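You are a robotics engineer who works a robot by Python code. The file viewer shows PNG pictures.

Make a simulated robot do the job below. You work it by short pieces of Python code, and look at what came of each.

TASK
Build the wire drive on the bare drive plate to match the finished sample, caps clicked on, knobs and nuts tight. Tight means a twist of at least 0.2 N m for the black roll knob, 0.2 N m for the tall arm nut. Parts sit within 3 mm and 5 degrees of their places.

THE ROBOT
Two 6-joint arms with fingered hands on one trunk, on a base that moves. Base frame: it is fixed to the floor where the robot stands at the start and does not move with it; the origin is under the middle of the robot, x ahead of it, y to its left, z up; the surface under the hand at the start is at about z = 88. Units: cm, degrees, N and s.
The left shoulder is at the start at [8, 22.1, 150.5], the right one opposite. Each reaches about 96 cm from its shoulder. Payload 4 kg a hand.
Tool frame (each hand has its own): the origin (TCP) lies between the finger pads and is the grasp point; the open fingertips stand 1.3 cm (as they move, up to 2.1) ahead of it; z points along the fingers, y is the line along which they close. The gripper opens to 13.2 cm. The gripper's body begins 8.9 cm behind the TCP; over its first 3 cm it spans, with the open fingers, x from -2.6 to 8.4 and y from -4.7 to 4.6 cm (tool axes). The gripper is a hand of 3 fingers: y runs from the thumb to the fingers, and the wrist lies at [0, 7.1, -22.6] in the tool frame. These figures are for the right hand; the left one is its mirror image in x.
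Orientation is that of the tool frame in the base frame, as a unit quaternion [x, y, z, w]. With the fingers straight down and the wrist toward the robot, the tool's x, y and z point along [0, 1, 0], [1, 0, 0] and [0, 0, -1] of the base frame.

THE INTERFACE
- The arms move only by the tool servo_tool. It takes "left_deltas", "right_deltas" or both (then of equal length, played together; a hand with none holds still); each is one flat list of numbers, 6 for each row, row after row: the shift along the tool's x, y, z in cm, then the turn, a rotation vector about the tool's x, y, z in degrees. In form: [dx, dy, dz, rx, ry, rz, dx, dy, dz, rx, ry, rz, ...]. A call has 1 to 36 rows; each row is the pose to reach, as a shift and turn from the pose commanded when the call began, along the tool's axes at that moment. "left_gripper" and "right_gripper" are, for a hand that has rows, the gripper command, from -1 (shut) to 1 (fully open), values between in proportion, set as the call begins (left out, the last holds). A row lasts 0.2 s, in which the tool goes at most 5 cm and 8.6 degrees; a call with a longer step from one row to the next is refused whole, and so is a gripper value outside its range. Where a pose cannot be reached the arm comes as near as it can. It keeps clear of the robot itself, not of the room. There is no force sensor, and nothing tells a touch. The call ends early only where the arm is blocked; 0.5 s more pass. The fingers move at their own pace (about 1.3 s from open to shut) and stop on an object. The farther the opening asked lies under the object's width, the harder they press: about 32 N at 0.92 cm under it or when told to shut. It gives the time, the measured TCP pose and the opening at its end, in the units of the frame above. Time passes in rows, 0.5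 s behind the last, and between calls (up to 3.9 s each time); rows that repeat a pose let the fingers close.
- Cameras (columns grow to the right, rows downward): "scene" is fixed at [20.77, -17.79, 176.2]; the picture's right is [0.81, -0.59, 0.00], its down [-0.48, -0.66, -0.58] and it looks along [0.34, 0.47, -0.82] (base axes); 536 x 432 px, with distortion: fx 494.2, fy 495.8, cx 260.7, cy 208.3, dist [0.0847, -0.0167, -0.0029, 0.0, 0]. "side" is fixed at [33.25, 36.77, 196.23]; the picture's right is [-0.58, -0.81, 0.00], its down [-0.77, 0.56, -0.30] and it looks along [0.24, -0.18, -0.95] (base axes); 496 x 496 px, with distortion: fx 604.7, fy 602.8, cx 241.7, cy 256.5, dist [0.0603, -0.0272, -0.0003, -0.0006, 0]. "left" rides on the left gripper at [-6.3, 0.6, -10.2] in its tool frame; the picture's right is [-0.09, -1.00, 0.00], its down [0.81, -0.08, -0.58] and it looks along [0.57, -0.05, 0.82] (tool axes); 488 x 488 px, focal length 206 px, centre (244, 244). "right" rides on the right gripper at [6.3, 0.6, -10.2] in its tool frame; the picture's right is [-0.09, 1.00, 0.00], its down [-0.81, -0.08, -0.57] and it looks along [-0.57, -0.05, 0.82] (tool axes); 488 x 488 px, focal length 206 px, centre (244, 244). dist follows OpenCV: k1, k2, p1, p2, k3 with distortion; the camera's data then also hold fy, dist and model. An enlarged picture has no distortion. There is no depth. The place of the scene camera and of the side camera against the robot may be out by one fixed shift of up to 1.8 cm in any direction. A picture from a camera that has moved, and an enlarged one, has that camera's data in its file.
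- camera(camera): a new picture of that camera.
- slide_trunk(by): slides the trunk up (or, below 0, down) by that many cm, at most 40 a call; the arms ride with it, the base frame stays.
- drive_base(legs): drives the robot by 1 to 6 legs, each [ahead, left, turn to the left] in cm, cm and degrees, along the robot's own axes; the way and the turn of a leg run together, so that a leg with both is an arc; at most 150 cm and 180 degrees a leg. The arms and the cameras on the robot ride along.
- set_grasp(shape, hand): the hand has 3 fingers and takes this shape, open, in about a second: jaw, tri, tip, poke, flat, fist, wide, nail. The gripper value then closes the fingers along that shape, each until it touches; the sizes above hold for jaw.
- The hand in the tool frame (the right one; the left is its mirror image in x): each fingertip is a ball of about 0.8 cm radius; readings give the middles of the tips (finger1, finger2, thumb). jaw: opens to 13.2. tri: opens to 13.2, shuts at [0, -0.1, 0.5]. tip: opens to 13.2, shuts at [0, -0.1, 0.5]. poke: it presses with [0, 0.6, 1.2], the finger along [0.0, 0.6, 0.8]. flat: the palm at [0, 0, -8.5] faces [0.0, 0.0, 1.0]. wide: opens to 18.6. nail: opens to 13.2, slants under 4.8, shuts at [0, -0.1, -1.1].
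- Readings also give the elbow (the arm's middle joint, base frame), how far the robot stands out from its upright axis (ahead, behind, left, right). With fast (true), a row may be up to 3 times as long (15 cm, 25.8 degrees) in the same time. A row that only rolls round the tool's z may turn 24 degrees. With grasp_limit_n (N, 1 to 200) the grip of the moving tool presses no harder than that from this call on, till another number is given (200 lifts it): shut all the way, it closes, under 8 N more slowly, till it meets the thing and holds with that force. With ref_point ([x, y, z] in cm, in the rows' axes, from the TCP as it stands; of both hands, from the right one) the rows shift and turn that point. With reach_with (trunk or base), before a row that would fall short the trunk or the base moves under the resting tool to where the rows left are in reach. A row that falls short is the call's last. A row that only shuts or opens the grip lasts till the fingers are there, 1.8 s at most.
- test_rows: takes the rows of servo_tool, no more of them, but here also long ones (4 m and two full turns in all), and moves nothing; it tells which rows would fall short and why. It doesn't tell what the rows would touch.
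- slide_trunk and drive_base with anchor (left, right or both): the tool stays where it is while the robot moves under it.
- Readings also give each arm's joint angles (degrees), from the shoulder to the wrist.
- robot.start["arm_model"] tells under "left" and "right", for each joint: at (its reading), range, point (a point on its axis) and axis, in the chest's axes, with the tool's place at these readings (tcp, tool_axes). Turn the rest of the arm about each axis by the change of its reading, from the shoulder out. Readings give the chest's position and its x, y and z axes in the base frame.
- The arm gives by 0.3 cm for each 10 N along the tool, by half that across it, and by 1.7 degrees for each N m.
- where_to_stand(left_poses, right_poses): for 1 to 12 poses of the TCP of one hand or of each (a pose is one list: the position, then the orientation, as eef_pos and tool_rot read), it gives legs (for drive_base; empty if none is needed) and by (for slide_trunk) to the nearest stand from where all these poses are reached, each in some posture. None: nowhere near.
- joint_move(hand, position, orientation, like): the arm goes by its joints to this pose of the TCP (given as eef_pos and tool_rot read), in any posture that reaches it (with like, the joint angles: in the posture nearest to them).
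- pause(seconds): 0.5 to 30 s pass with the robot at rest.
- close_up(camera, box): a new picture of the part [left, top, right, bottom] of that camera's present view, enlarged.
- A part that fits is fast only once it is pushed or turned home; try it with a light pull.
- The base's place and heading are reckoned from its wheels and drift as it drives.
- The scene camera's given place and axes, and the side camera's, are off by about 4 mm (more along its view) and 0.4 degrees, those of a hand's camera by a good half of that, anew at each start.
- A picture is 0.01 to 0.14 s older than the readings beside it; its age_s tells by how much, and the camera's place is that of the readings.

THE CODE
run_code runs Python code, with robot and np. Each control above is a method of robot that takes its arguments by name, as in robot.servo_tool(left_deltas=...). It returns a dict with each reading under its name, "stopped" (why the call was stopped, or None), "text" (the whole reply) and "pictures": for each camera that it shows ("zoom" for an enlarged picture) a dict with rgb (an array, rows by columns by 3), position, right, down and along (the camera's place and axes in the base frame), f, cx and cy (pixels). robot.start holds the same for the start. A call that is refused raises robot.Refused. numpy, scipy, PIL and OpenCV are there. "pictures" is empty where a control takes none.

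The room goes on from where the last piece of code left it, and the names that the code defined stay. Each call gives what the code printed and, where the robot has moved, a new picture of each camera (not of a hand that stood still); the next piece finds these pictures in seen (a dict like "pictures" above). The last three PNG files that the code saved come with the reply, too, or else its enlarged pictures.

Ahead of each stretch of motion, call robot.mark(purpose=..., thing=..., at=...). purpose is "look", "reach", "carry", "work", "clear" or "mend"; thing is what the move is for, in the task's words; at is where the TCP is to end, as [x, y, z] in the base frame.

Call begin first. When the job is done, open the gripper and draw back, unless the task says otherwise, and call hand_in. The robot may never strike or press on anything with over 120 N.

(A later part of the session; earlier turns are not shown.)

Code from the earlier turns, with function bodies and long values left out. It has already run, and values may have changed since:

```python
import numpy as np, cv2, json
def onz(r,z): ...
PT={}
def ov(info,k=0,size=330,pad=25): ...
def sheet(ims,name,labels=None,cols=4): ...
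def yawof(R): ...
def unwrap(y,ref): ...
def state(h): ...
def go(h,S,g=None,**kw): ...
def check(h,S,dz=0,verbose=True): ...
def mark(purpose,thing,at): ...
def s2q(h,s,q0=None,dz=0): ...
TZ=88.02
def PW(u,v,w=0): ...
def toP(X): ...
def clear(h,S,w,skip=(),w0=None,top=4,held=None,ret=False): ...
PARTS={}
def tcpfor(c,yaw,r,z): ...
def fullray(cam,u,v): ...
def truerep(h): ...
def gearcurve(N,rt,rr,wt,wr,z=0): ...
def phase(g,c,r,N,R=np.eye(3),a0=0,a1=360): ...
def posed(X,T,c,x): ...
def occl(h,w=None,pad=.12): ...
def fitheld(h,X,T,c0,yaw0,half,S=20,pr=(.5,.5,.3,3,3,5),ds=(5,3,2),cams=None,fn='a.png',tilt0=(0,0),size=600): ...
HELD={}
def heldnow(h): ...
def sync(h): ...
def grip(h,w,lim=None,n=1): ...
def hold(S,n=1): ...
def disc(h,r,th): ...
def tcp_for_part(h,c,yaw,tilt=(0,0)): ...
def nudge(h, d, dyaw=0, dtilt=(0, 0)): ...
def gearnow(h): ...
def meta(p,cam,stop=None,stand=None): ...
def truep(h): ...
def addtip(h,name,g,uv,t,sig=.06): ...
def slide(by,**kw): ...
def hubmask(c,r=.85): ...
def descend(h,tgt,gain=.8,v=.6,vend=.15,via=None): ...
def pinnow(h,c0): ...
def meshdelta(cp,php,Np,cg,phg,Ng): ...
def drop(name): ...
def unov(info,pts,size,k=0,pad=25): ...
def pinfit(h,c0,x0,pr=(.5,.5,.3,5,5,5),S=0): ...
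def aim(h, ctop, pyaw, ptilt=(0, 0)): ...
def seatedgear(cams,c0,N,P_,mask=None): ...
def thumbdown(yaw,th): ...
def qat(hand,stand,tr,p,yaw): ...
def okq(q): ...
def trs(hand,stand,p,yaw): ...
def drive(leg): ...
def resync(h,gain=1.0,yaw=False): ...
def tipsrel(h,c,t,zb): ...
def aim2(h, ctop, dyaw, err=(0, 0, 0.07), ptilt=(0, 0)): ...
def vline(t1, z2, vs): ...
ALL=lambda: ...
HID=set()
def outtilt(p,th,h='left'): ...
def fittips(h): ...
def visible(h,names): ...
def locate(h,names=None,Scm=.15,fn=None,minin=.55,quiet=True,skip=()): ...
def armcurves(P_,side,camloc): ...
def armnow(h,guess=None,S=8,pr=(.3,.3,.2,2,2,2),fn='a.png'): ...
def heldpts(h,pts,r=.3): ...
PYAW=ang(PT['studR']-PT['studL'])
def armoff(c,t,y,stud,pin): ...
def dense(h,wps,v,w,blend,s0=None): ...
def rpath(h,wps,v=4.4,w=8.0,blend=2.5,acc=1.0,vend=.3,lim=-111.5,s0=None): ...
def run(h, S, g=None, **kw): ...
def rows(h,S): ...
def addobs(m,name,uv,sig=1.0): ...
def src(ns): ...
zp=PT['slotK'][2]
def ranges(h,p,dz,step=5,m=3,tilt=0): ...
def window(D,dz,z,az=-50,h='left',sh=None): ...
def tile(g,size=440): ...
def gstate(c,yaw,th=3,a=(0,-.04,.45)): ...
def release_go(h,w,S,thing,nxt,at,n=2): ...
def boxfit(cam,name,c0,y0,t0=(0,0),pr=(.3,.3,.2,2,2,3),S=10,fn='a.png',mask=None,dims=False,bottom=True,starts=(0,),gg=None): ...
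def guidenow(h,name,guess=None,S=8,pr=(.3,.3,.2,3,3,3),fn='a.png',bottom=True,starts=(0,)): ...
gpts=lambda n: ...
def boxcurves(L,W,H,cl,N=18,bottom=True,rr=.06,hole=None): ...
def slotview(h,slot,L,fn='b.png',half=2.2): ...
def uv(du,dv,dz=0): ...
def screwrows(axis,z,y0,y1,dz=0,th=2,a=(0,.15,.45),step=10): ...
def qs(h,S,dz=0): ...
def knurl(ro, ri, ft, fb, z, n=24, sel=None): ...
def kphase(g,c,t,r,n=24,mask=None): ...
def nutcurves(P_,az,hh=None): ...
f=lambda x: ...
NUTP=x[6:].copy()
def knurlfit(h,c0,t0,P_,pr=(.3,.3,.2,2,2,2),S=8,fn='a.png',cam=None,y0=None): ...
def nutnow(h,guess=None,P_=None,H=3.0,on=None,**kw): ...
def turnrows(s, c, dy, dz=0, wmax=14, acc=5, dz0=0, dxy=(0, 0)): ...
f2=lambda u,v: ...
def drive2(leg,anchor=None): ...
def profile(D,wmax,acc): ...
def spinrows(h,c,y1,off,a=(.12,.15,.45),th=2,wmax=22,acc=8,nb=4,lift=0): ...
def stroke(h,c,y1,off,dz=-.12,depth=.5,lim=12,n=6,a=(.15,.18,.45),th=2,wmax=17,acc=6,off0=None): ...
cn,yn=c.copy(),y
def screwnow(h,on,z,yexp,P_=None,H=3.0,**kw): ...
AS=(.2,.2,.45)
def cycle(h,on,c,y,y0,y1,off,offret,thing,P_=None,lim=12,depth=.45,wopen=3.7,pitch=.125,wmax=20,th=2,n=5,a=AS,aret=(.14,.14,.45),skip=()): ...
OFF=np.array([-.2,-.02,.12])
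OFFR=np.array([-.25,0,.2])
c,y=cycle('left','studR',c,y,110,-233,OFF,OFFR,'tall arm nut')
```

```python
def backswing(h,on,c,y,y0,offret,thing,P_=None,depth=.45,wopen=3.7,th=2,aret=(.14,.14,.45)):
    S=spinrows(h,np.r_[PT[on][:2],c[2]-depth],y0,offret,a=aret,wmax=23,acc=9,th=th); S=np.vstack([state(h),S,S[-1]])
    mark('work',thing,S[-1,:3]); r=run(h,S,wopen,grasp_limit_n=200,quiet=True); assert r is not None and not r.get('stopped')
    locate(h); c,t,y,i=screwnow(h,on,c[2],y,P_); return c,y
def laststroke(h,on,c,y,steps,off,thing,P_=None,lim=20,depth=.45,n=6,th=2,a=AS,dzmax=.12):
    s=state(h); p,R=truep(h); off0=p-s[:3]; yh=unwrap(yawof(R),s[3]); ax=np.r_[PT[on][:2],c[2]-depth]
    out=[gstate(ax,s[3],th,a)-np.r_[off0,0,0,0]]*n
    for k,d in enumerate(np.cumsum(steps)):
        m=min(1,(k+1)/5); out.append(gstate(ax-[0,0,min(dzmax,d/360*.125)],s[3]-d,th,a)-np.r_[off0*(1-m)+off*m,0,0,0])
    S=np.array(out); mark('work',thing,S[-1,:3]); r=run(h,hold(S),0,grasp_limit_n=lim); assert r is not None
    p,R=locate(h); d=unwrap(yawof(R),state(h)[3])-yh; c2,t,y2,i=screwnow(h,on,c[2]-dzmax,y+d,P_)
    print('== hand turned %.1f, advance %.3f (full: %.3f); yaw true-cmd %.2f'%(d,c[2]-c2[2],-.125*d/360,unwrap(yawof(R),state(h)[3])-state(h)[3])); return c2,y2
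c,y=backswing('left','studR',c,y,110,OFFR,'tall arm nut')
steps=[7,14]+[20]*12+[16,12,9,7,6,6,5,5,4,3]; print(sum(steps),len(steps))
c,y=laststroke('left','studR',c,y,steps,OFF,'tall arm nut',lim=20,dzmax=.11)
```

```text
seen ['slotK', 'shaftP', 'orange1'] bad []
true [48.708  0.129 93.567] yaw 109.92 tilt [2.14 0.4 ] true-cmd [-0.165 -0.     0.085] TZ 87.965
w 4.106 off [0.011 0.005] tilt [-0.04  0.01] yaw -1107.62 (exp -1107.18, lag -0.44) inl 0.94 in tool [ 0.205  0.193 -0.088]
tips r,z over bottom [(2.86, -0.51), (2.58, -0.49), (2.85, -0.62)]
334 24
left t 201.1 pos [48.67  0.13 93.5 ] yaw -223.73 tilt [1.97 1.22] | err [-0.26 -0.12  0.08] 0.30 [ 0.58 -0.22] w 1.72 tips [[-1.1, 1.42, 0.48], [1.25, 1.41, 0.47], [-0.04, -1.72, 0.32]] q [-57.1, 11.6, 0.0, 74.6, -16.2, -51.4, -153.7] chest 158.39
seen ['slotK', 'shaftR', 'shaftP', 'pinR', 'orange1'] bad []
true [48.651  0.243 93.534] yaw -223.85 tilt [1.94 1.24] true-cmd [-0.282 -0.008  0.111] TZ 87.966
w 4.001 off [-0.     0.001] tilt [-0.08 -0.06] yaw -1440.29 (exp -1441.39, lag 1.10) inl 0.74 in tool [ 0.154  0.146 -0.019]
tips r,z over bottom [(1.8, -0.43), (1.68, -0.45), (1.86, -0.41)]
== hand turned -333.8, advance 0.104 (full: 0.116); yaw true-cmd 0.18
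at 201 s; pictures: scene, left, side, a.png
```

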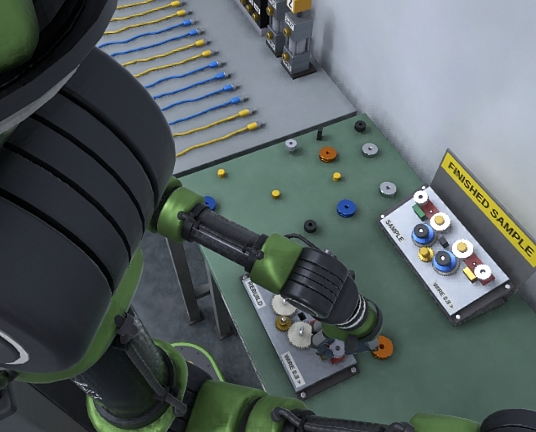

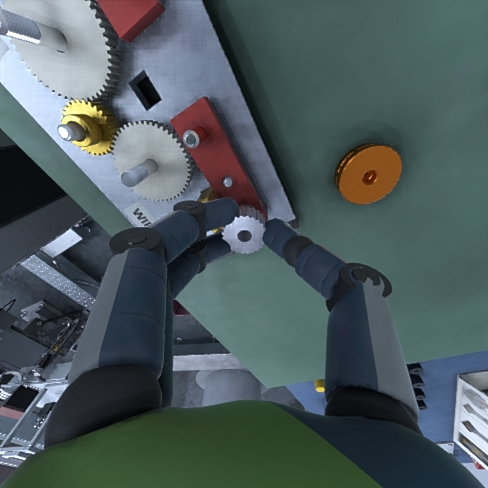

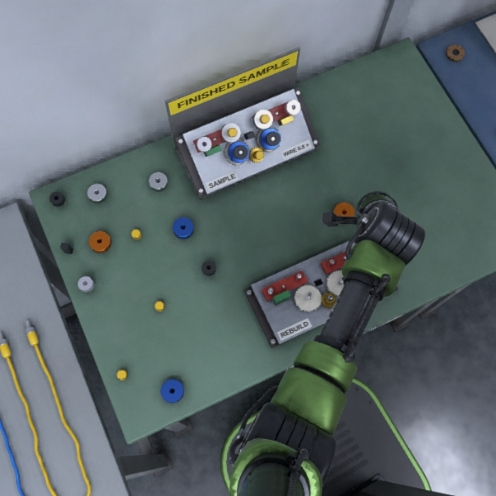

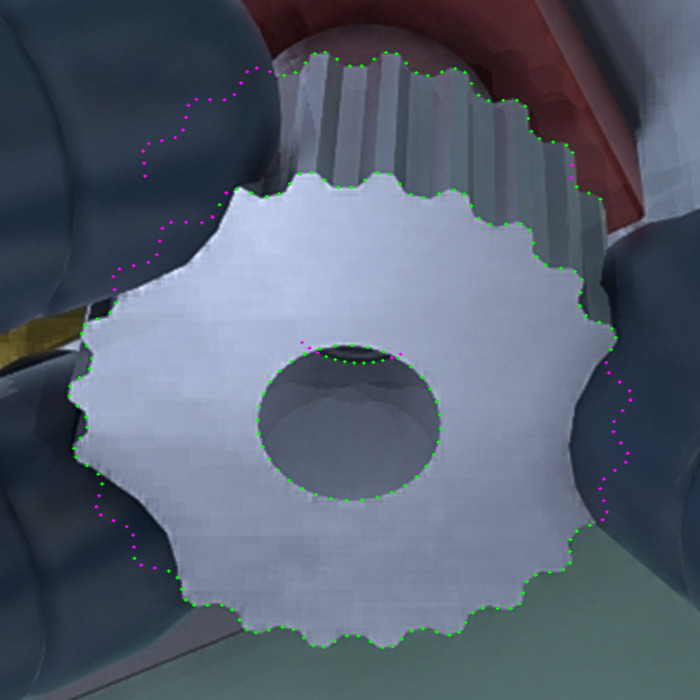

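```python
def twist(h,on,c,y,d,thing,P_=None,lim=None,n=3):
    s=state(h); p,R=truep(h); cax=PT[on]-(p-s[:3]); yh=unwrap(yawof(R),s[3])
    S=turnrows(s,cax,-d,wmax=d/n,acc=d/n); mark('work',thing,S[-1,:3]); kw={} if lim is None else dict(grasp_limit_n=lim)
    go(h,hold(S),0,**kw); p,R=locate(h); dd=unwrap(yawof(R),state(h)[3])-yh; c2,t,y2,i=screwnow(h,on,c[2],y+dd/2,P_)
    print('== hand turned %.2f, part turned %.2f; yaw true-cmd %.2f'%(dd,y2-y,unwrap(yawof(R),state(h)[3])-state(h)[3])); return c2,y2
c,y=twist('left','studR',c,y,7,'tall arm nut')
```

```text
left t 202.1 pos [48.65  0.1  93.51] yaw -230.99 tilt [2.01 0.84] | err [-0.28 -0.12  0.09] 0.04 [ 0.46 -0.42] w 1.72 tips [[-1.1, 1.42, 0.48], [1.25, 1.41, 0.47], [-0.04, -1.72, 0.32]] q [-56.3, 11.3, 0.0, 75.1, -10.5, -49.5, -163.7] chest 158.39
seen ['slotK', 'shaftR', 'shaftP', 'pinR', 'orange1'] bad []
true [48.628  0.213 93.532] yaw -230.85 tilt [2.05 0.85] true-cmd [-0.309 -0.015  0.11 ] TZ 87.966
w 4.001 off [-0.008  0.002] tilt [-0.07 -0.09] yaw -1446.36 (exp -1443.79, lag -2.57) inl 0.74 in tool [ 0.139  0.14  -0.021]
tips r,z over bottom [(1.8, -0.44), (1.7, -0.45), (1.85, -0.41)]
== hand turned -7.00, part turned -6.07; yaw true-cmd 0.16
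at 202 s; pictures: scene, left, side, a.png
```

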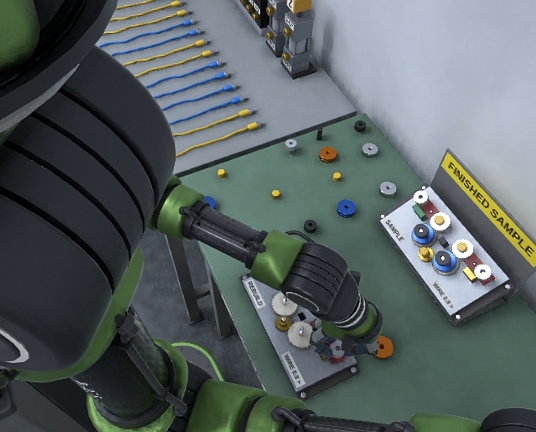

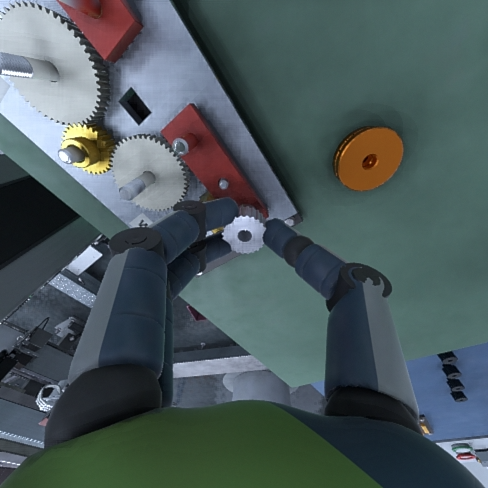

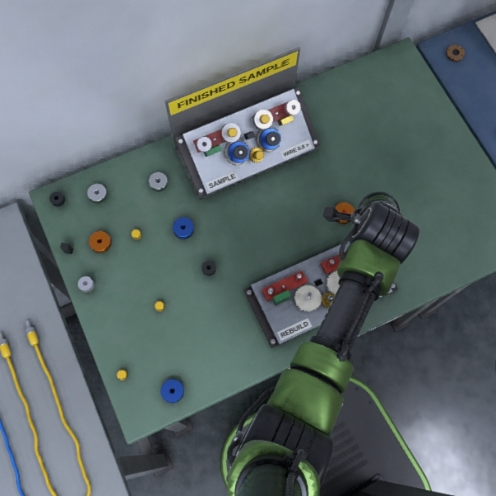

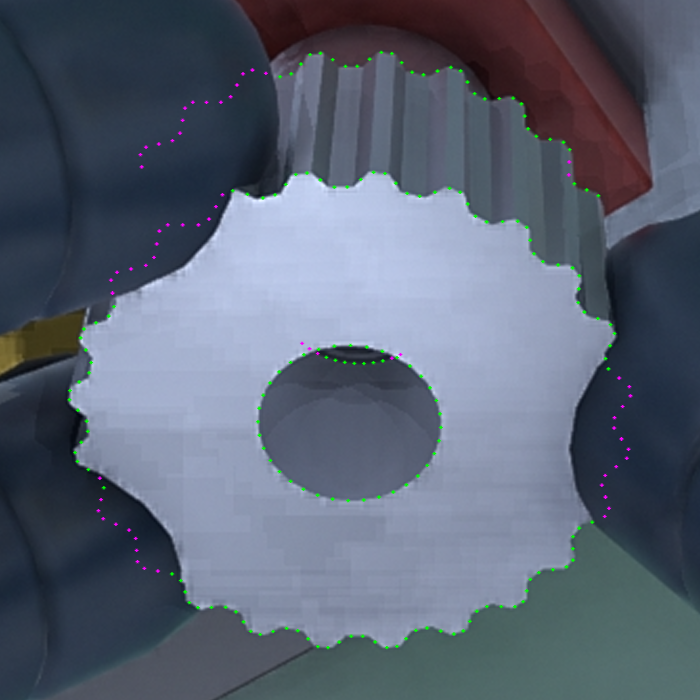

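```python
c,y=backswing('left','studR',c,y,-140,np.array([-.22,0,.12]),'tall arm nut',wopen=3.4,depth=.47)
c,y=laststroke('left','studR',c,y,[3,5,6,6,5,3,2],np.array([-.22,0,.1]),'tall arm nut',lim=20,dzmax=.01,depth=.47,a=(.16,.16,.45))
```

```text
seen ['slotK', 'shaftR', 'pinR', 'orange1'] bad []
true [48.475  0.572 93.561] yaw -140.31 tilt [-1.11  1.06] true-cmd [-0.217  0.135  0.152] TZ 87.964
w 4.040 off [ 0.002 -0.007] tilt [0.06 0.07] yaw -1445.78 (exp -1446.36, lag 0.58) inl 0.95 in tool [ 0.246  0.249 -0.027]
tips r,z over bottom [(2.63, -0.47), (2.49, -0.47), (2.81, -0.66)]
left t 207.9 pos [48.55  0.21 93.46] yaw -169.74 tilt [0.02 1.64] | err [-0.26 -0.21 -0.  ] 0.28 [ 0.37 -0.33] w 1.65 tips [[-1.24, 1.46, 0.45], [1.2, 1.6, 0.48], [-0.08, -1.66, 0.43]] q [-61.7, 18.9, 0.0, 64.4, -38.6, -77.9, -94.6] chest 158.38
seen ['slotK', 'shaftR', 'pinR'] bad []
true [48.613  0.375 93.471] yaw -169.76 tilt [0.1 1.7] true-cmd [-0.192 -0.055  0.01 ] TZ 87.965
w 3.988 off [-0.019 -0.004] tilt [ 0.13 -0.13] yaw -1474.89 (exp -1475.22, lag 0.33) inl 0.74 in tool [ 0.11   0.217 -0.067]
tips r,z over bottom [(1.85, -0.47), (1.77, -0.51), (1.87, -0.56)]
== hand turned -29.4, advance 0.051 (full: 0.010); yaw true-cmd 0.27
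at 208 s; pictures: scene, left, side, a.png
```

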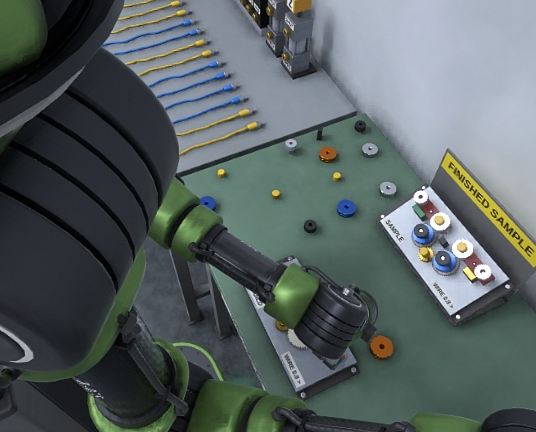

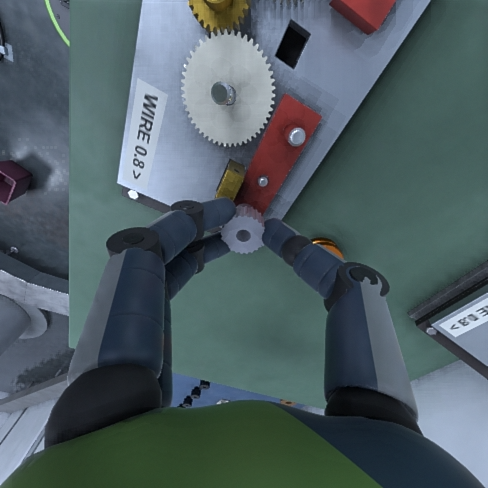

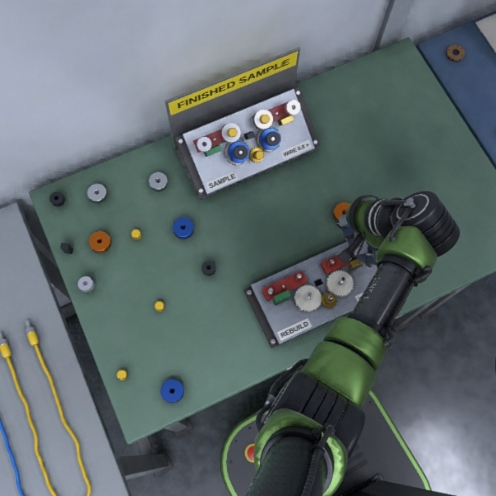

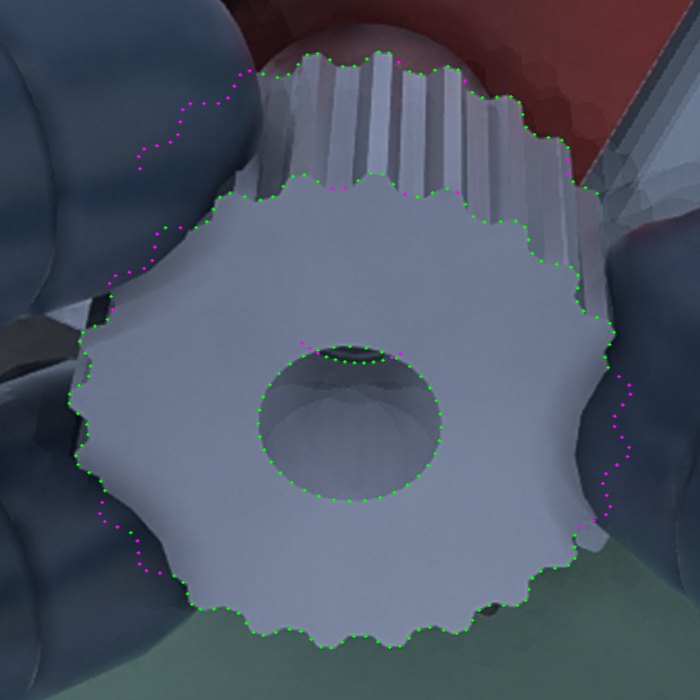

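```python
c,y=twist('left','studR',c,y,7,'tall arm nut')
```

```text
left t 209.0 pos [48.56  0.17 93.48] yaw -176.80 tilt [0.12 1.64] | err [-0.27 -0.24  0.02] 0.22 [ 0.23 -0.36] w 1.65 tips [[-1.21, 1.52, 0.56], [1.17, 1.52, 0.53], [-0.08, -1.66, 0.43]] q [-61.5, 17.4, 0.0, 66.4, -38.0, -73.9, -100.6] chest 158.38
seen ['slotK', 'shaftR', 'pinR'] bad []
true [48.613  0.325 93.522] yaw -176.78 tilt [0.14 1.62] true-cmd [-0.205 -0.09   0.063] TZ 87.967
w 4.024 off [-0.025 -0.008] tilt [ 0.08 -0.03] yaw -1479.45 (exp -1478.41, lag -1.04) inl 0.76 in tool [ 0.09   0.205 -0.052]
tips r,z over bottom [(1.86, -0.57), (1.71, -0.55), (1.86, -0.54)]
== hand turned -7.03, part turned -4.56; yaw true-cmd 0.24
at 209 s; pictures: scene, left, side, a.png
```

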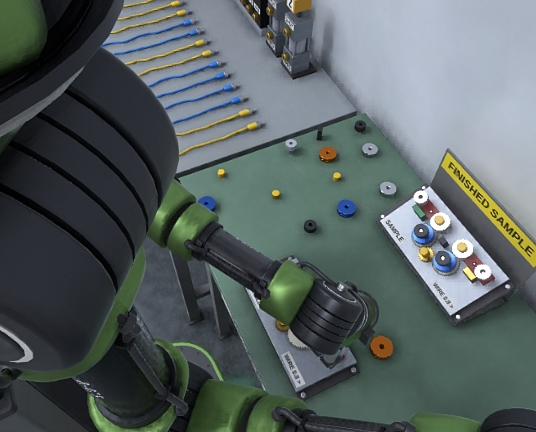

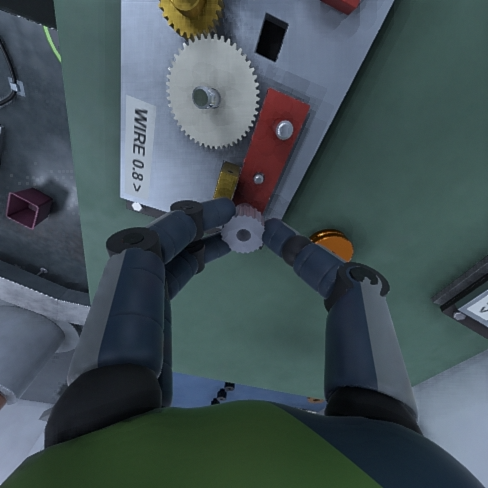

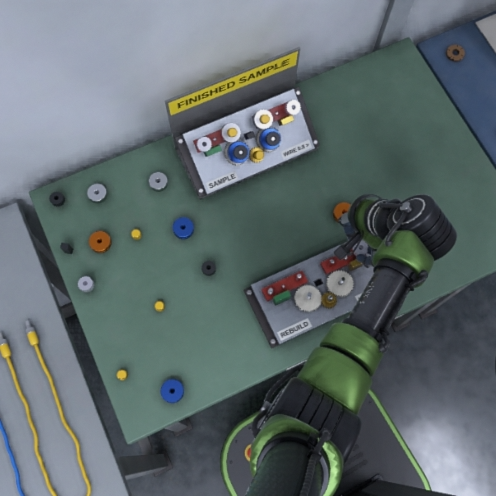

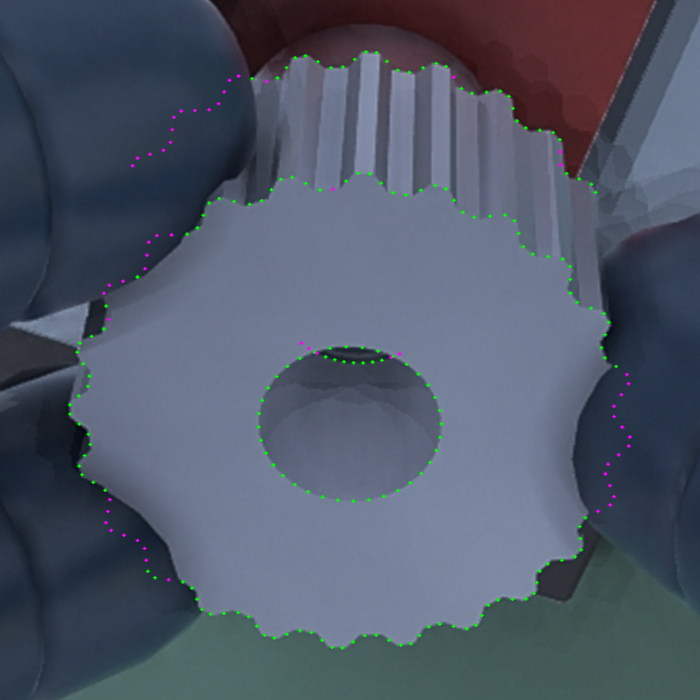

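```python
def twist(h,on,c,y,d,thing,P_=None,lim=None,n=3,pre=0):
    s=state(h); p,R=truep(h); cax=PT[on]-(p-s[:3]); yh=unwrap(yawof(R),s[3])
    S=turnrows(s,cax,-d,wmax=d/n,acc=d/n); S=np.vstack([s]*pre+[S]); mark('work',thing,S[-1,:3]); kw={} if lim is None else dict(grasp_limit_n=lim)
    go(h,hold(S),0,**kw); p,R=locate(h); dd=unwrap(yawof(R),state(h)[3])-yh; c2,t,y2,i=screwnow(h,on,c[2],y+dd/2,P_)
    print('== hand turned %.2f, part turned %.2f; yaw true-cmd %.2f'%(dd,y2-y,unwrap(yawof(R),state(h)[3])-state(h)[3])); return c2,y2
c,y=twist('left','studR',c,y,13,'tall arm nut',lim=200,n=4,pre=2)
```

```text
left t 210.6 pos [48.66  0.23 93.5 ] yaw -189.37 tilt [0.38 1.53] | err [-0.17 -0.14  0.04] 0.65 [ 0.03 -0.44] w 1.72 tips [[-1.21, 1.52, 0.56], [1.17, 1.52, 0.53], [0.01, -1.61, 0.25]] q [-60.7, 15.2, 0.0, 69.5, -35.3, -66.5, -112.5] chest 158.38
seen ['slotK', 'shaftR', 'pinR', 'orange1'] bad []
true [48.671  0.286 93.451] yaw -189.32 tilt [0.37 1.56] true-cmd [-0.163 -0.091 -0.009] TZ 87.967
w 3.991 off [-0.003  0.002] tilt [ 0.   -0.07] yaw -1488.47 (exp -1485.72, lag -2.75) inl 0.75 in tool [ 0.089  0.225 -0.091]
tips r,z over bottom [(1.85, -0.61), (1.7, -0.59), (1.83, -0.39)]
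== hand turned -12.54, part turned -9.02; yaw true-cmd 0.69
at 211 s; pictures: scene, left, side, a.png
```

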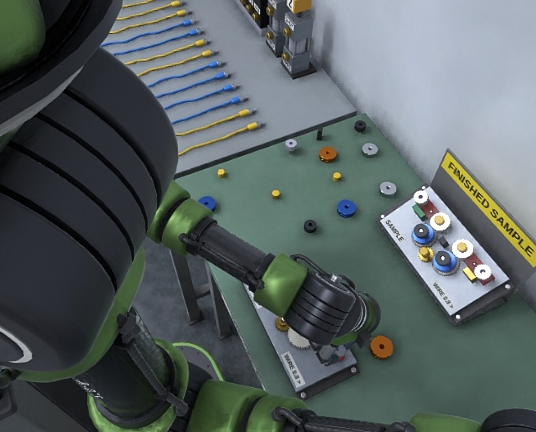

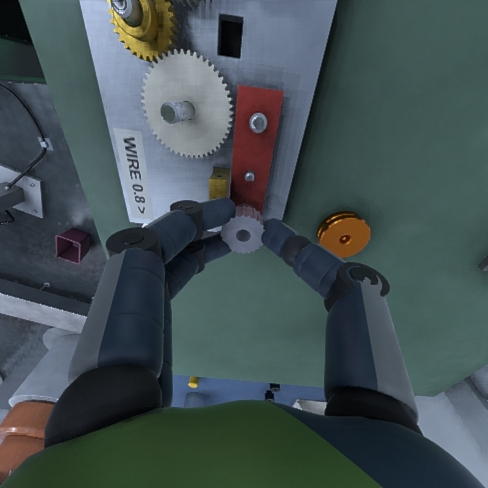

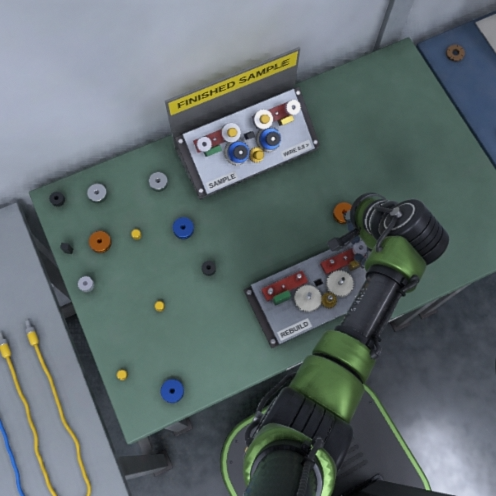

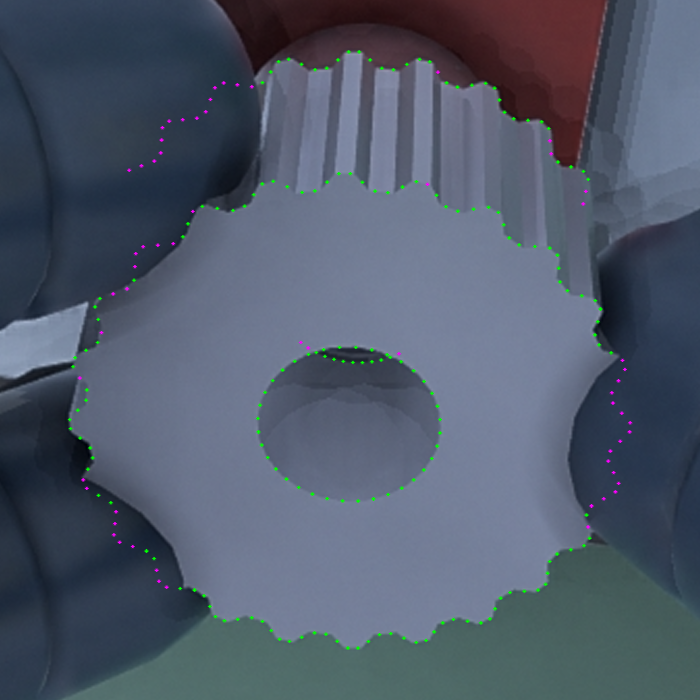

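```python
c,y=twist('left','studR',c,y,12,'tall arm nut',n=4)
```

```text
left t 211.7 pos [48.64  0.09 93.39] yaw -201.06 tilt [0.62 1.55] | err [-0.2  -0.24 -0.07] 0.95 [-0.13 -0.3 ] w 1.74 tips [[-1.21, 1.52, 0.56], [1.17, 1.52, 0.53], [0.01, -1.61, 0.25]] q [-59.8, 13.6, 0.0, 71.8, -30.9, -60.3, -124.7] chest 158.37
seen ['slotK', 'shaftP', 'pinR', 'orange1'] bad []
true [48.681  0.207 93.488] yaw -200.96 tilt [0.65 1.52] true-cmd [-0.16  -0.125  0.026] TZ 87.967
w 4.005 off [0.002 0.013] tilt [-0.07  0.01] yaw -1496.05 (exp -1494.29, lag -1.76) inl 0.73 in tool [ 0.05   0.24  -0.068]
tips r,z over bottom [(1.81, -0.59), (1.71, -0.56), (1.84, -0.37)]
== hand turned -11.64, part turned -7.58; yaw true-cmd 1.04
at 212 s; pictures: scene, left, side, a.png
```

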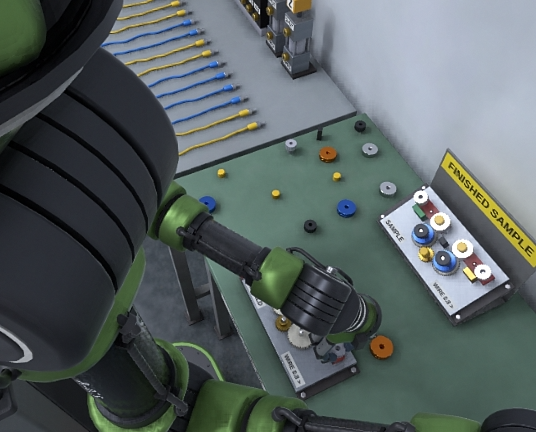

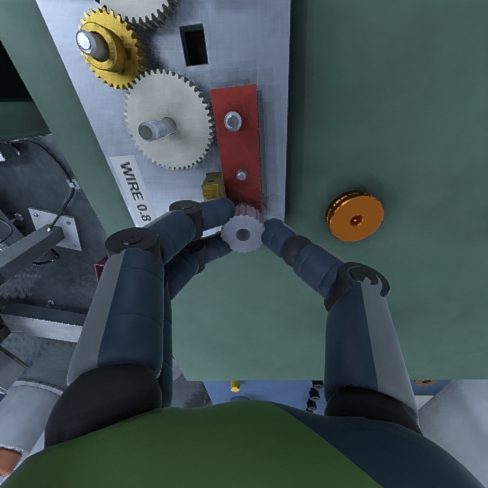

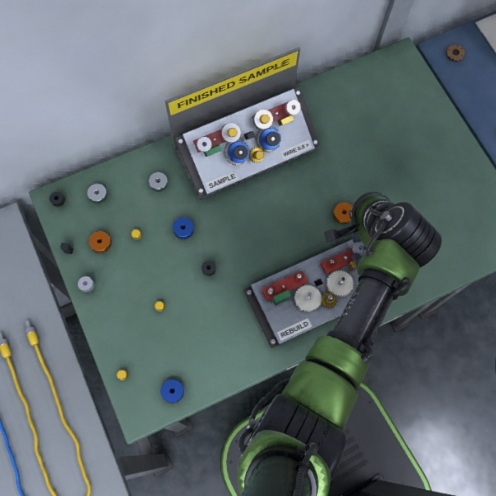

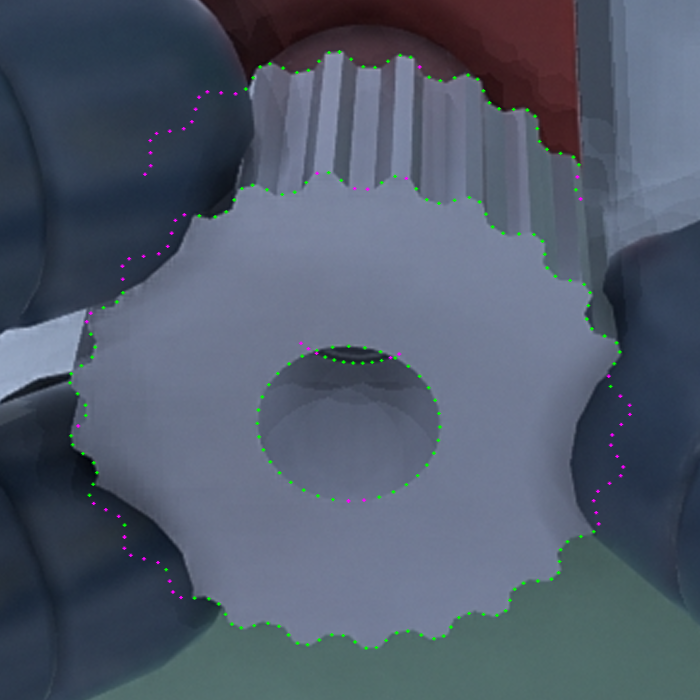

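```python
PARTS['nut1']=dict(c=np.r_[PT['studR'][:2],zp+1.0]); HID.add('studR'); NUTR=(c.copy(),y)
import io,contextlib
def quiet(f,*a,**k):
    with contextlib.redirect_stdout(io.StringIO()) as o: r=f(*a,**k)
    return r,o.getvalue()
print(quiet(clear,'left',[state('left')],1.7,ret=True))
cK=np.r_[PT['blk'][:2],TZ+3.26]
for dz in(-8,-10,-12,-14):
    o=[]
    for zz in(-.42,2.2):
        q,e=s2q('left',gstate(cK+[0,0,zz],-44.3),None,dz); o.append((q[[3,5,6]].round(0).tolist(),round(e,2)))
    print(dz,o,[ (n,ranges('left',PT[n]+[0,0,.1],dz,15)) for n in('roller1','roller2','knob2')])
for n in('blue1','blue2'): print(n,ranges('left',PT[n]+[0,0,.1],-12,10))
for n,p in dict(K=PW(0,1.2,4.6),L=PW(-3.3,-.83,5.7),R=PW(3.3,-.83,5.7),pL=PW(-3.3,3.03,5),pR=PW(3.3,3.03,5)).items(): print(n,ranges('left',p,-12,5))
```

```text
([(-0.51, 'nut1', (0, 14)), (0.4, 'brass', (0, 29)), (0.59, 'studR', (0, 14)), (1.58, 'pinR', (0, 29)), (1.66, 'arm2', (0, 29)), (2.57, 'plate', (0, 44)), (2.66, 'gear2', (0, 29)), (2.87, 'shaftR', (0, 24)), (4.16, 'table', (0, 44)), (4.99, 'orange1', (0, 41)), (6.58, 'pinion', (0, 25)), (6.79, 'shaftP', (0, 24)), (8.02, 'gear1', (0, 27)), (8.75, 'arm1', (0, 29)), (9.16, 'shaftL', (0, 23)), (12.56, 'green', (0, 24)), (12.83, 'pinL', (0, 29)), (14.22, 'studL', (0, 51)), (15.52, 'sampleparts', (0, 34)), (16.72, 'sampleplate', (0, 34)), (22.3, 'knob1', (0, 51)), (27.03, 'blue1', (0, 51)), (27.64, 'sign', (0, 34)), (31.56, 'cap2', (0, 51)), (31.94, 'wall', (0, 34)), (34.66, 'roller1', (0, 51)), (34.88, 'blue2', (0, 51)), (35.52, 'cap1', (0, 51)), (40.44, 'orange2', (0, 51)), (41.14, 'cap3', (0, 51)), (42.04, 'nut2', (0, 51)), (43.73, 'roller2', (0, 51)), (46.48, 'blk', (0, 51)), (50.34, 'knob2', (0, 51))], '')
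-8 [([29.0, -104.0, -39.0], np.float64(0.0)), ([40.0, -111.0, -42.0], np.float64(0.0))] [('roller1', ['-180..-135(j7 -146..-90)', '105..150(j7 105..165)']), ('roller2', ['-180..-150(j7 -161..-117)', '120..150(j7 105..147)']), ('knob2', ['-165..-165(j7 -145..-145)', '150..165(j7 134..160)'])]
-10 [([38.0, -109.0, -41.0], np.float64(0.0)), ([46.0, -115.0, -44.0], np.float64(0.0))] [('roller1', ['-180..-135(j7 -148..-95)', '90..150(j7 92..166)']), ('roller2', ['-180..-135(j7 -163..-103)', '120..150(j7 110..149)']), ('knob2', ['-165..-150(j7 -148..-126)', '135..165(j7 117..162)'])]
-12 [([44.0, -113.0, -43.0], np.float64(0.0)), ([50.0, -118.0, -46.0], np.float64(0.0))] [('roller1', ['-180..-120(j7 -149..-83)', '75..150(j7 80..167)']), ('roller2', ['-180..-120(j7 -164..-90)', '105..150(j7 97..151)']), ('knob2', ['-165..-135(j7 -150..-111)', '120..165(j7 102..163)'])]
-14 [([49.0, -117.0, -45.0], np.float64(0.0)), ([54.0, -121.0, -48.0], np.float64(0.0))] [('roller1', ['-180..-120(j7 -151..-87)', '75..150(j7 84..167)']), ('roller2', ['-180..-120(j7 -164..-94)', '90..150(j7 84..152)']), ('knob2', ['-165..-120(j7 -152..-97)', '120..165(j7 107..164)'])]
blue1 ['-190..-90(j7 -161..-65)', '40..140(j7 64..159)']
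blue2 ['-180..-100(j7 -168..-86)', '80..160(j7 81..157)']
K ['-225..-145(j7 -167..-94)', '30..115(j7 91..168)']
L ['-225..-145(j7 -168..-96)', '40..115(j7 99..167)']
R ['-230..-150(j7 -167..-95)', '30..110(j7 96..168)']
pL ['-220..-140(j7 -167..-94)', '40..120(j7 95..168)']
pR ['-225..-140(j7 -165..-88)', '30..110(j7 91..164)']
at 212 s; pictures: none, as the robot has not moved
```

```python
def discgeom(r,sink=.62):
    yf=np.sqrt((r+sink)**2-1.44); yt=r+sink; return (yt-yf)/2-.05,yf+yt-1.65   # centre in tool y, opening
def bestyaw(uv_,r,skip,yaws,depth=.45,up=.25,ex=.9,th=1.5):
    yc,w=discgeom(r); o=[]
    for yw in yaws:
        s_=gstate(PW(*uv_,2.4+up-depth),yw,th,(.05,yc,.45)); m=[]
        for ww in(w,w+ex): m+=[a for a in clear('left',[s_],ww,skip=skip,ret=True)[:2]]
        m.sort(); o.append((yw,m[0][0],m[0][1]))
    return o
PS=dict(PARTS)
try:
    PARTS['blk']=dict(c=PW(0,1.2,-1),yaw=PYAW)
    ys=range(-230,-125,10)
    print('rollL first',bestyaw((-3.3,-.83),2.0,('shaftL','gear1'),ys)); print('rollR first',bestyaw((3.3,-.83),2.0,('shaftR','gear2'),ys))
    print('rollerL first',bestyaw((-3.3,3.03),1.8,(),ys)); print('rollerR first',bestyaw((3.3,3.03),1.8,(),ys))
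    yp=range(20,125,10)
    print('rollL first',bestyaw((-3.3,-.83),2.0,('shaftL','gear1'),yp)); print('rollR first',bestyaw((3.3,-.83),2.0,('shaftR','gear2'),yp))
    print('rollerL first',bestyaw((-3.3,3.03),1.8,(),yp)); print('rollerR first',bestyaw((3.3,3.03),1.8,(),yp))
    PARTS['blue1']=dict(c=PW(-3.3,-.83,1)); PARTS['blue2']=dict(c=PW(3.3,-.83,1))
    for y_ in(ys,yp): print('rollerL after',bestyaw((-3.3,3.03),1.8,(),y_)); print('rollerR after',bestyaw((3.3,3.03),1.8,(),y_))
    PARTS['blue1']=PS['blue1']; PARTS['blue2']=PS['blue2']; PARTS['roller1']=dict(c=PW(-3.3,3.03,1)); PARTS['roller2']=dict(c=PW(3.3,3.03,1))
    for y_ in(ys,yp): print('rollL after',bestyaw((-3.3,-.83),2.0,('shaftL','gear1'),y_)); print('rollR after',bestyaw((3.3,-.83),2.0,('shaftR','gear2'),y_))
finally: PARTS.clear(); PARTS.update(PS)
```

```text
rollL first [(-230, -0.31, 'blk'), (-220, 0.21, 'blk'), (-210, -0.11, 'arm1'), (-200, -0.77, 'arm1'), (-190, -1.03, 'arm1'), (-180, -0.55, 'arm1'), (-170, -0.27, 'pinion'), (-160, -0.57, 'pinion'), (-150, -0.81, 'shaftP'), (-140, -0.6, 'green'), (-130, -0.77, 'green')]
rollR first [(-230, -0.81, 'shaftP'), (-220, -0.58, 'pinion'), (-210, -0.3, 'pinion'), (-200, -0.77, 'arm2'), (-190, -1.03, 'arm2'), (-180, -0.55, 'arm2'), (-170, 0.1, 'arm2'), (-160, 0.02, 'blk'), (-150, -0.45, 'blk'), (-140, -0.68, 'blk'), (-130, -0.84, 'blk')]
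rollerL first [(-230, -0.58, 'green'), (-220, -0.55, 'shaftL'), (-210, -1.14, 'shaftL'), (-200, -0.77, 'shaftL'), (-190, -0.1, 'shaftL'), (-180, -0.76, 'shaftL'), (-170, -1.16, 'shaftL'), (-160, -0.56, 'shaftL'), (-150, -0.71, 'blk'), (-140, -0.34, 'blk'), (-130, -0.02, 'blk')]
rollerR first [(-230, -0.73, 'blk'), (-220, -0.55, 'blk'), (-210, -1.14, 'shaftR'), (-200, -0.76, 'shaftR'), (-190, -0.1, 'shaftR'), (-180, -0.76, 'shaftR'), (-170, -1.16, 'shaftR'), (-160, -0.55, 'shaftR'), (-150, -0.34, 'brass'), (-140, -0.3, 'brass'), (-130, -0.26, 'nut1')]
rollL first [(20, -0.51, 'arm1'), (30, -0.66, 'green'), (40, -0.71, 'shaftP'), (50, -1.0, 'shaftP'), (60, -0.63, 'pinion'), (70, -0.57, 'green'), (80, -0.53, 'green'), (90, -0.06, 'blk'), (100, -0.56, 'blk'), (110, -0.88, 'blk'), (120, -0.64, 'blk')]
rollR first [(20, -0.63, 'blk'), (30, -0.69, 'blk'), (40, -0.28, 'blk'), (50, -0.19, 'blk'), (60, -0.49, 'blk'), (70, -0.77, 'blk'), (80, -0.58, 'pinion'), (90, -0.81, 'shaftP'), (100, -0.56, 'brass'), (110, -0.54, 'brass'), (120, -0.57, 'shaftP')]
rollerL first [(20, 0.13, 'blk'), (30, -0.34, 'blk'), (40, -0.63, 'blk'), (50, -0.8, 'blk'), (60, -0.52, 'blk'), (70, -0.24, 'green'), (80, -0.54, 'green'), (90, -0.44, 'green'), (100, -0.18, 'green'), (110, 0.07, 'pinL'), (120, -0.34, 'green')]
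rollerR first [(20, 0.29, 'gear2'), (30, 0.11, 'brass'), (40, -0.22, 'brass'), (50, -0.49, 'brass'), (60, -0.5, 'brass'), (70, -0.67, 'nut1'), (80, -0.83, 'nut1'), (90, -0.54, 'nut1'), (100, -0.35, 'blk'), (110, -0.0, 'blk'), (120, -0.34, 'blk')]
rollerL after [(-230, -0.99, 'blue1'), (-220, -0.99, 'blue1'), (-210, -1.14, 'shaftL'), (-200, -0.99, 'blue1'), (-190, -0.98, 'blue1'), (-180, -0.99, 'blue1'), (-170, -1.16, 'shaftL'), (-160, -0.99, 'blue1'), (-150, -0.99, 'blue1'), (-140, -0.99, 'blue1'), (-130, -0.66, 'blue1')]
rollerR after [(-230, -0.99, 'blue2'), (-220, -0.99, 'blue2'), (-210, -1.14, 'shaftR'), (-200, -0.99, 'blue2'), (-190, -0.98, 'blue2'), (-180, -0.99, 'blue2'), (-170, -1.16, 'shaftR'), (-160, -0.99, 'blue2'), (-150, -0.99, 'blue2'), (-140, -0.99, 'blue2'), (-130, -0.66, 'blue2')]
rollerL after [(20, -0.79, 'blue1'), (30, -0.34, 'blk'), (40, -0.63, 'blk'), (50, -0.8, 'blk'), (60, -0.52, 'blk'), (70, -0.24, 'green'), (80, -0.54, 'green'), (90, -0.44, 'green'), (100, -0.23, 'blue1'), (110, -0.63, 'blue1'), (120, -0.99, 'blue1')]
rollerR after [(20, -0.79, 'blue2'), (30, -0.3, 'blue2'), (40, -0.22, 'brass'), (50, -0.49, 'brass'), (60, -0.5, 'brass'), (70, -0.67, 'nut1'), (80, -0.83, 'nut1'), (90, -0.54, 'nut1'), (100, -0.35, 'blk'), (110, -0.63, 'blue2'), (120, -0.99, 'blue2')]
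rollL after [(-230, -0.31, 'blk'), (-220, -0.81, 'roller1'), (-210, -1.1, 'roller1'), (-200, -1.1, 'roller1'), (-190, -1.1, 'roller1'), (-180, -1.1, 'roller1'), (-170, -1.1, 'roller1'), (-160, -0.63, 'roller1'), (-150, -0.81, 'shaftP'), (-140, -0.6, 'green'), (-130, -0.77, 'green')]
rollR after [(-230, -0.81, 'shaftP'), (-220, -0.81, 'roller2'), (-210, -1.1, 'roller2'), (-200, -1.1, 'roller2'), (-190, -1.1, 'roller2'), (-180, -1.1, 'roller2'), (-170, -1.1, 'roller2'), (-160, -0.63, 'roller2'), (-150, -0.45, 'blk'), (-140, -0.68, 'blk'), (-130, -0.84, 'blk')]
rollL after [(20, -0.99, 'roller1'), (30, -0.99, 'roller1'), (40, -0.85, 'roller1'), (50, -1.0, 'shaftP'), (60, -0.63, 'pinion'), (70, -0.57, 'green'), (80, -0.53, 'green'), (90, -0.06, 'blk'), (100, -0.56, 'blk'), (110, -0.88, 'blk'), (120, -0.64, 'blk')]
rollR after [(20, -0.99, 'roller2'), (30, -0.99, 'roller2'), (40, -0.85, 'roller2'), (50, -0.43, 'roller2'), (60, -0.49, 'blk'), (70, -0.77, 'blk'), (80, -0.58, 'pinion'), (90, -0.81, 'shaftP'), (100, -0.56, 'brass'), (110, -0.54, 'brass'), (120, -0.57, 'shaftP')]
at 212 s; pictures: none, as the robot has not moved
```

```python
DZ=-8.5
tgK=gstate(cK-[0,0,.42],-44.3,4,a=(0,-.02,.45)); hv=tgK+[0.15,0,2.3-DZ,0,0,0]; s=state('left')
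S=rpath('left',[np.r_[s[:2],zp+6.6,s[3:]],np.r_[63,23,zp+9,-125,0,0],np.r_[76.5,38,zp+11.5,-72,hv[4:]*.7],hv],acc=.9,w=8.3,blend=3,lim=-113); print(len(S)); print(S.round(1)); check('left',S); clear('left',S,3.4,top=6)
print([np.round(toP(onz(fullray('right',u,v),z)),1).tolist() for u,v,z in((88,157,100),)])
print(onz(fullray('right',100,160),100).round(1),onz(fullray('right',125,148),88).round(1))
```

```text
29
[[  48.8    0.3   94.1 -202.     0.8    1.9]
 [  48.9    0.4   95.6 -201.7    0.7    1.8]
 [  49.7    1.7   96.3 -197.4    0.7    1.7]
 [  50.8    3.5   96.5 -191.2    0.6    1.6]
 [  52.3    5.8   96.7 -183.5    0.6    1.4]
 [  53.8    8.2   97.  -175.2    0.5    1.2]
 [  55.3   10.6   97.2 -167.     0.4    1. ]
 [  56.8   13.    97.5 -158.8    0.3    0.8]
 [  58.3   15.5   97.8 -150.6    0.2    0.6]
 [  59.8   17.9   98.  -142.4    0.2    0.4]
 [  61.3   20.3   98.3 -134.2    0.1    0.2]
 [  62.9   22.7   98.5 -126.    -0.     0. ]
 [  64.8   25.    98.9 -117.8   -0.3   -0.3]
 [  66.9   27.4   99.3 -109.6   -0.6   -0.6]
 [  69.    29.7   99.7 -101.4   -0.9   -0.9]
 [  71.    31.8  100.   -93.7   -1.2   -1.2]
 [  72.8   33.9  100.4  -86.6   -1.4   -1.5]
 [  74.4   35.7  100.7  -80.    -1.7   -1.7]
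 [  75.9   37.4  101.   -74.    -1.9   -1.9]
 [  77.    38.7  101.2  -68.6   -2.1   -2.1]
 [  77.9   39.6  101.4  -63.7   -2.2   -2.3]
 [  78.6   40.5  101.5  -59.3   -2.3   -2.4]
 [  79.2   41.2  101.7  -55.5   -2.5   -2.5]
 [  79.8   41.9  101.8  -52.2   -2.6   -2.6]
 [  80.2   42.4  101.9  -49.5   -2.6   -2.7]
 [  80.6   42.8  101.9  -47.4   -2.7   -2.8]
 [  80.8   43.1  102.   -45.8   -2.7   -2.8]
 [  81.    43.3  102.   -44.8   -2.8   -2.8]
 [  81.1   43.4  102.1  -44.3   -2.8   -2.9]]
rows 29 ikerr 0.01 margin 3.9 qmin [ -59.    8.    0.   42.  -40. -111. -129.] qmax [  2.  41.   0.  86. -23. -61. -42.] qend [   2.   41.    0.   42.  -23. -111.  -42.]
clear [(0.24, 'nut1', (0, 14)), (1.03, 'brass', (0, 29)), (1.56, 'studR', (0, 14)), (2.39, 'arm2', (0, 29)), (2.46, 'pinR', (0, 29)), (2.83, 'gear2', (0, 29))]
[[56.6, -4.0, 10.4]]
[ 33.2 -44.2 100. ] [ 33.3 -47.7  88. ]
at 212 s; pictures: none, as the robot has not moved
```

```python
mark('clear','tall arm nut',state('left')[:3]); grip('left',3.4,200,n=1); HELD.pop('left',None)
locate('left'); c,t,y,i=screwnow('left','studR',NUTR[0][2],NUTR[1]); NUTR=(c.copy(),y)
mark('reach','black wire guide',tgK[:3]); r=run('left',S)
if r is not None and not r.get('stopped'):
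    slide(DZ); locate('left',fn='b.png')
    c,t,y,i=boxfit('left','blk',cK,-134.3,pr=(.3,.3,.002,.01,.01,3),mask=occl('left'),bottom=False,starts=(-2,0,2))
```

```text
left t 212.9 pos [48.7   0.34 93.48] yaw -201.88 tilt [0.89 1.58] | err [-0.14  0.01  0.02] 0.13 [ 0.14 -0.27] w 3.52 tips [[-1.23, 2.45, 0.49], [1.15, 2.49, 0.51], [0.0, -2.62, 0.35]] q [-59.6, 13.6, 0.0, 71.9, -30.4, -60.0, -125.9] chest 158.41
seen ['slotK', 'shaftR', 'shaftP', 'pinR', 'orange1'] bad []
true [48.701  0.324 93.544] yaw -201.89 tilt [0.89 1.58] true-cmd [-0.141 -0.009  0.081] TZ 87.967
w 4.016 off [ 0.006 -0.003] tilt [ 0.05 -0.05] yaw -1495.03 (exp -1496.05, lag 1.02) inl 0.93 in tool [ 0.182  0.202 -0.023]
tips r,z over bottom [(2.67, -0.44), (2.5, -0.46), (2.81, -0.46)]
left t 219.7 pos [ 80.88  43.39 102.48] yaw -44.44 tilt [-2.35 -2.96] | err [-0.22 -0.03  0.42] -0.14 [ 0.44 -0.1 ] w 3.48 tips [[-1.23, 2.45, 0.49], [1.15, 2.49, 0.51], [0.0, -2.62, 0.35]] q [1.5, 39.0, 0.0, 47.4, -24.2, -113.7, -43.2] chest 158.37
chest dz -8.36
right t 221.4 pos [ 37.88 -30.12 104.24] yaw 80.10 tilt [ 0.11 -0.11] | err [ 0.07  0.06 -0.27] 0.26 [ 0.13 -0.12] w 5.47 tips [[1.21, 3.57, 0.46], [-1.19, 3.4, 0.46], [-0.02, -3.75, 0.39]] q [44.0, -5.1, 0.0, 126.5, -28.7, -92.3, -139.7] chest 150.01
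left t 221.4 pos [80.9  43.24 94.15] yaw -44.44 tilt [-2.35 -2.96] | err [-0.17 -0.19  0.59] -0.14 [ 0.44 -0.1 ] w 3.48 tips [[-1.23, 2.45, 0.49], [1.15, 2.49, 0.51], [0.0, -2.62, 0.35]] q [1.4, 39.1, 0.0, 47.4, -24.2, -113.9, -43.2] chest 150.01
seen ['nut2', 'roller2', 'orange2', 'blk'] bad []
true [80.852 43.248 94.212] yaw -44.45 tilt [-2.34 -3.  ] true-cmd [-0.222 -0.174  0.652] TZ 87.967
blk [80.946 43.419 91.227] tilt [-0. -0.] yaw -134.51 inl 0.95 []
at 221 s; pictures: scene, right, left, side, b.png, a.png
```

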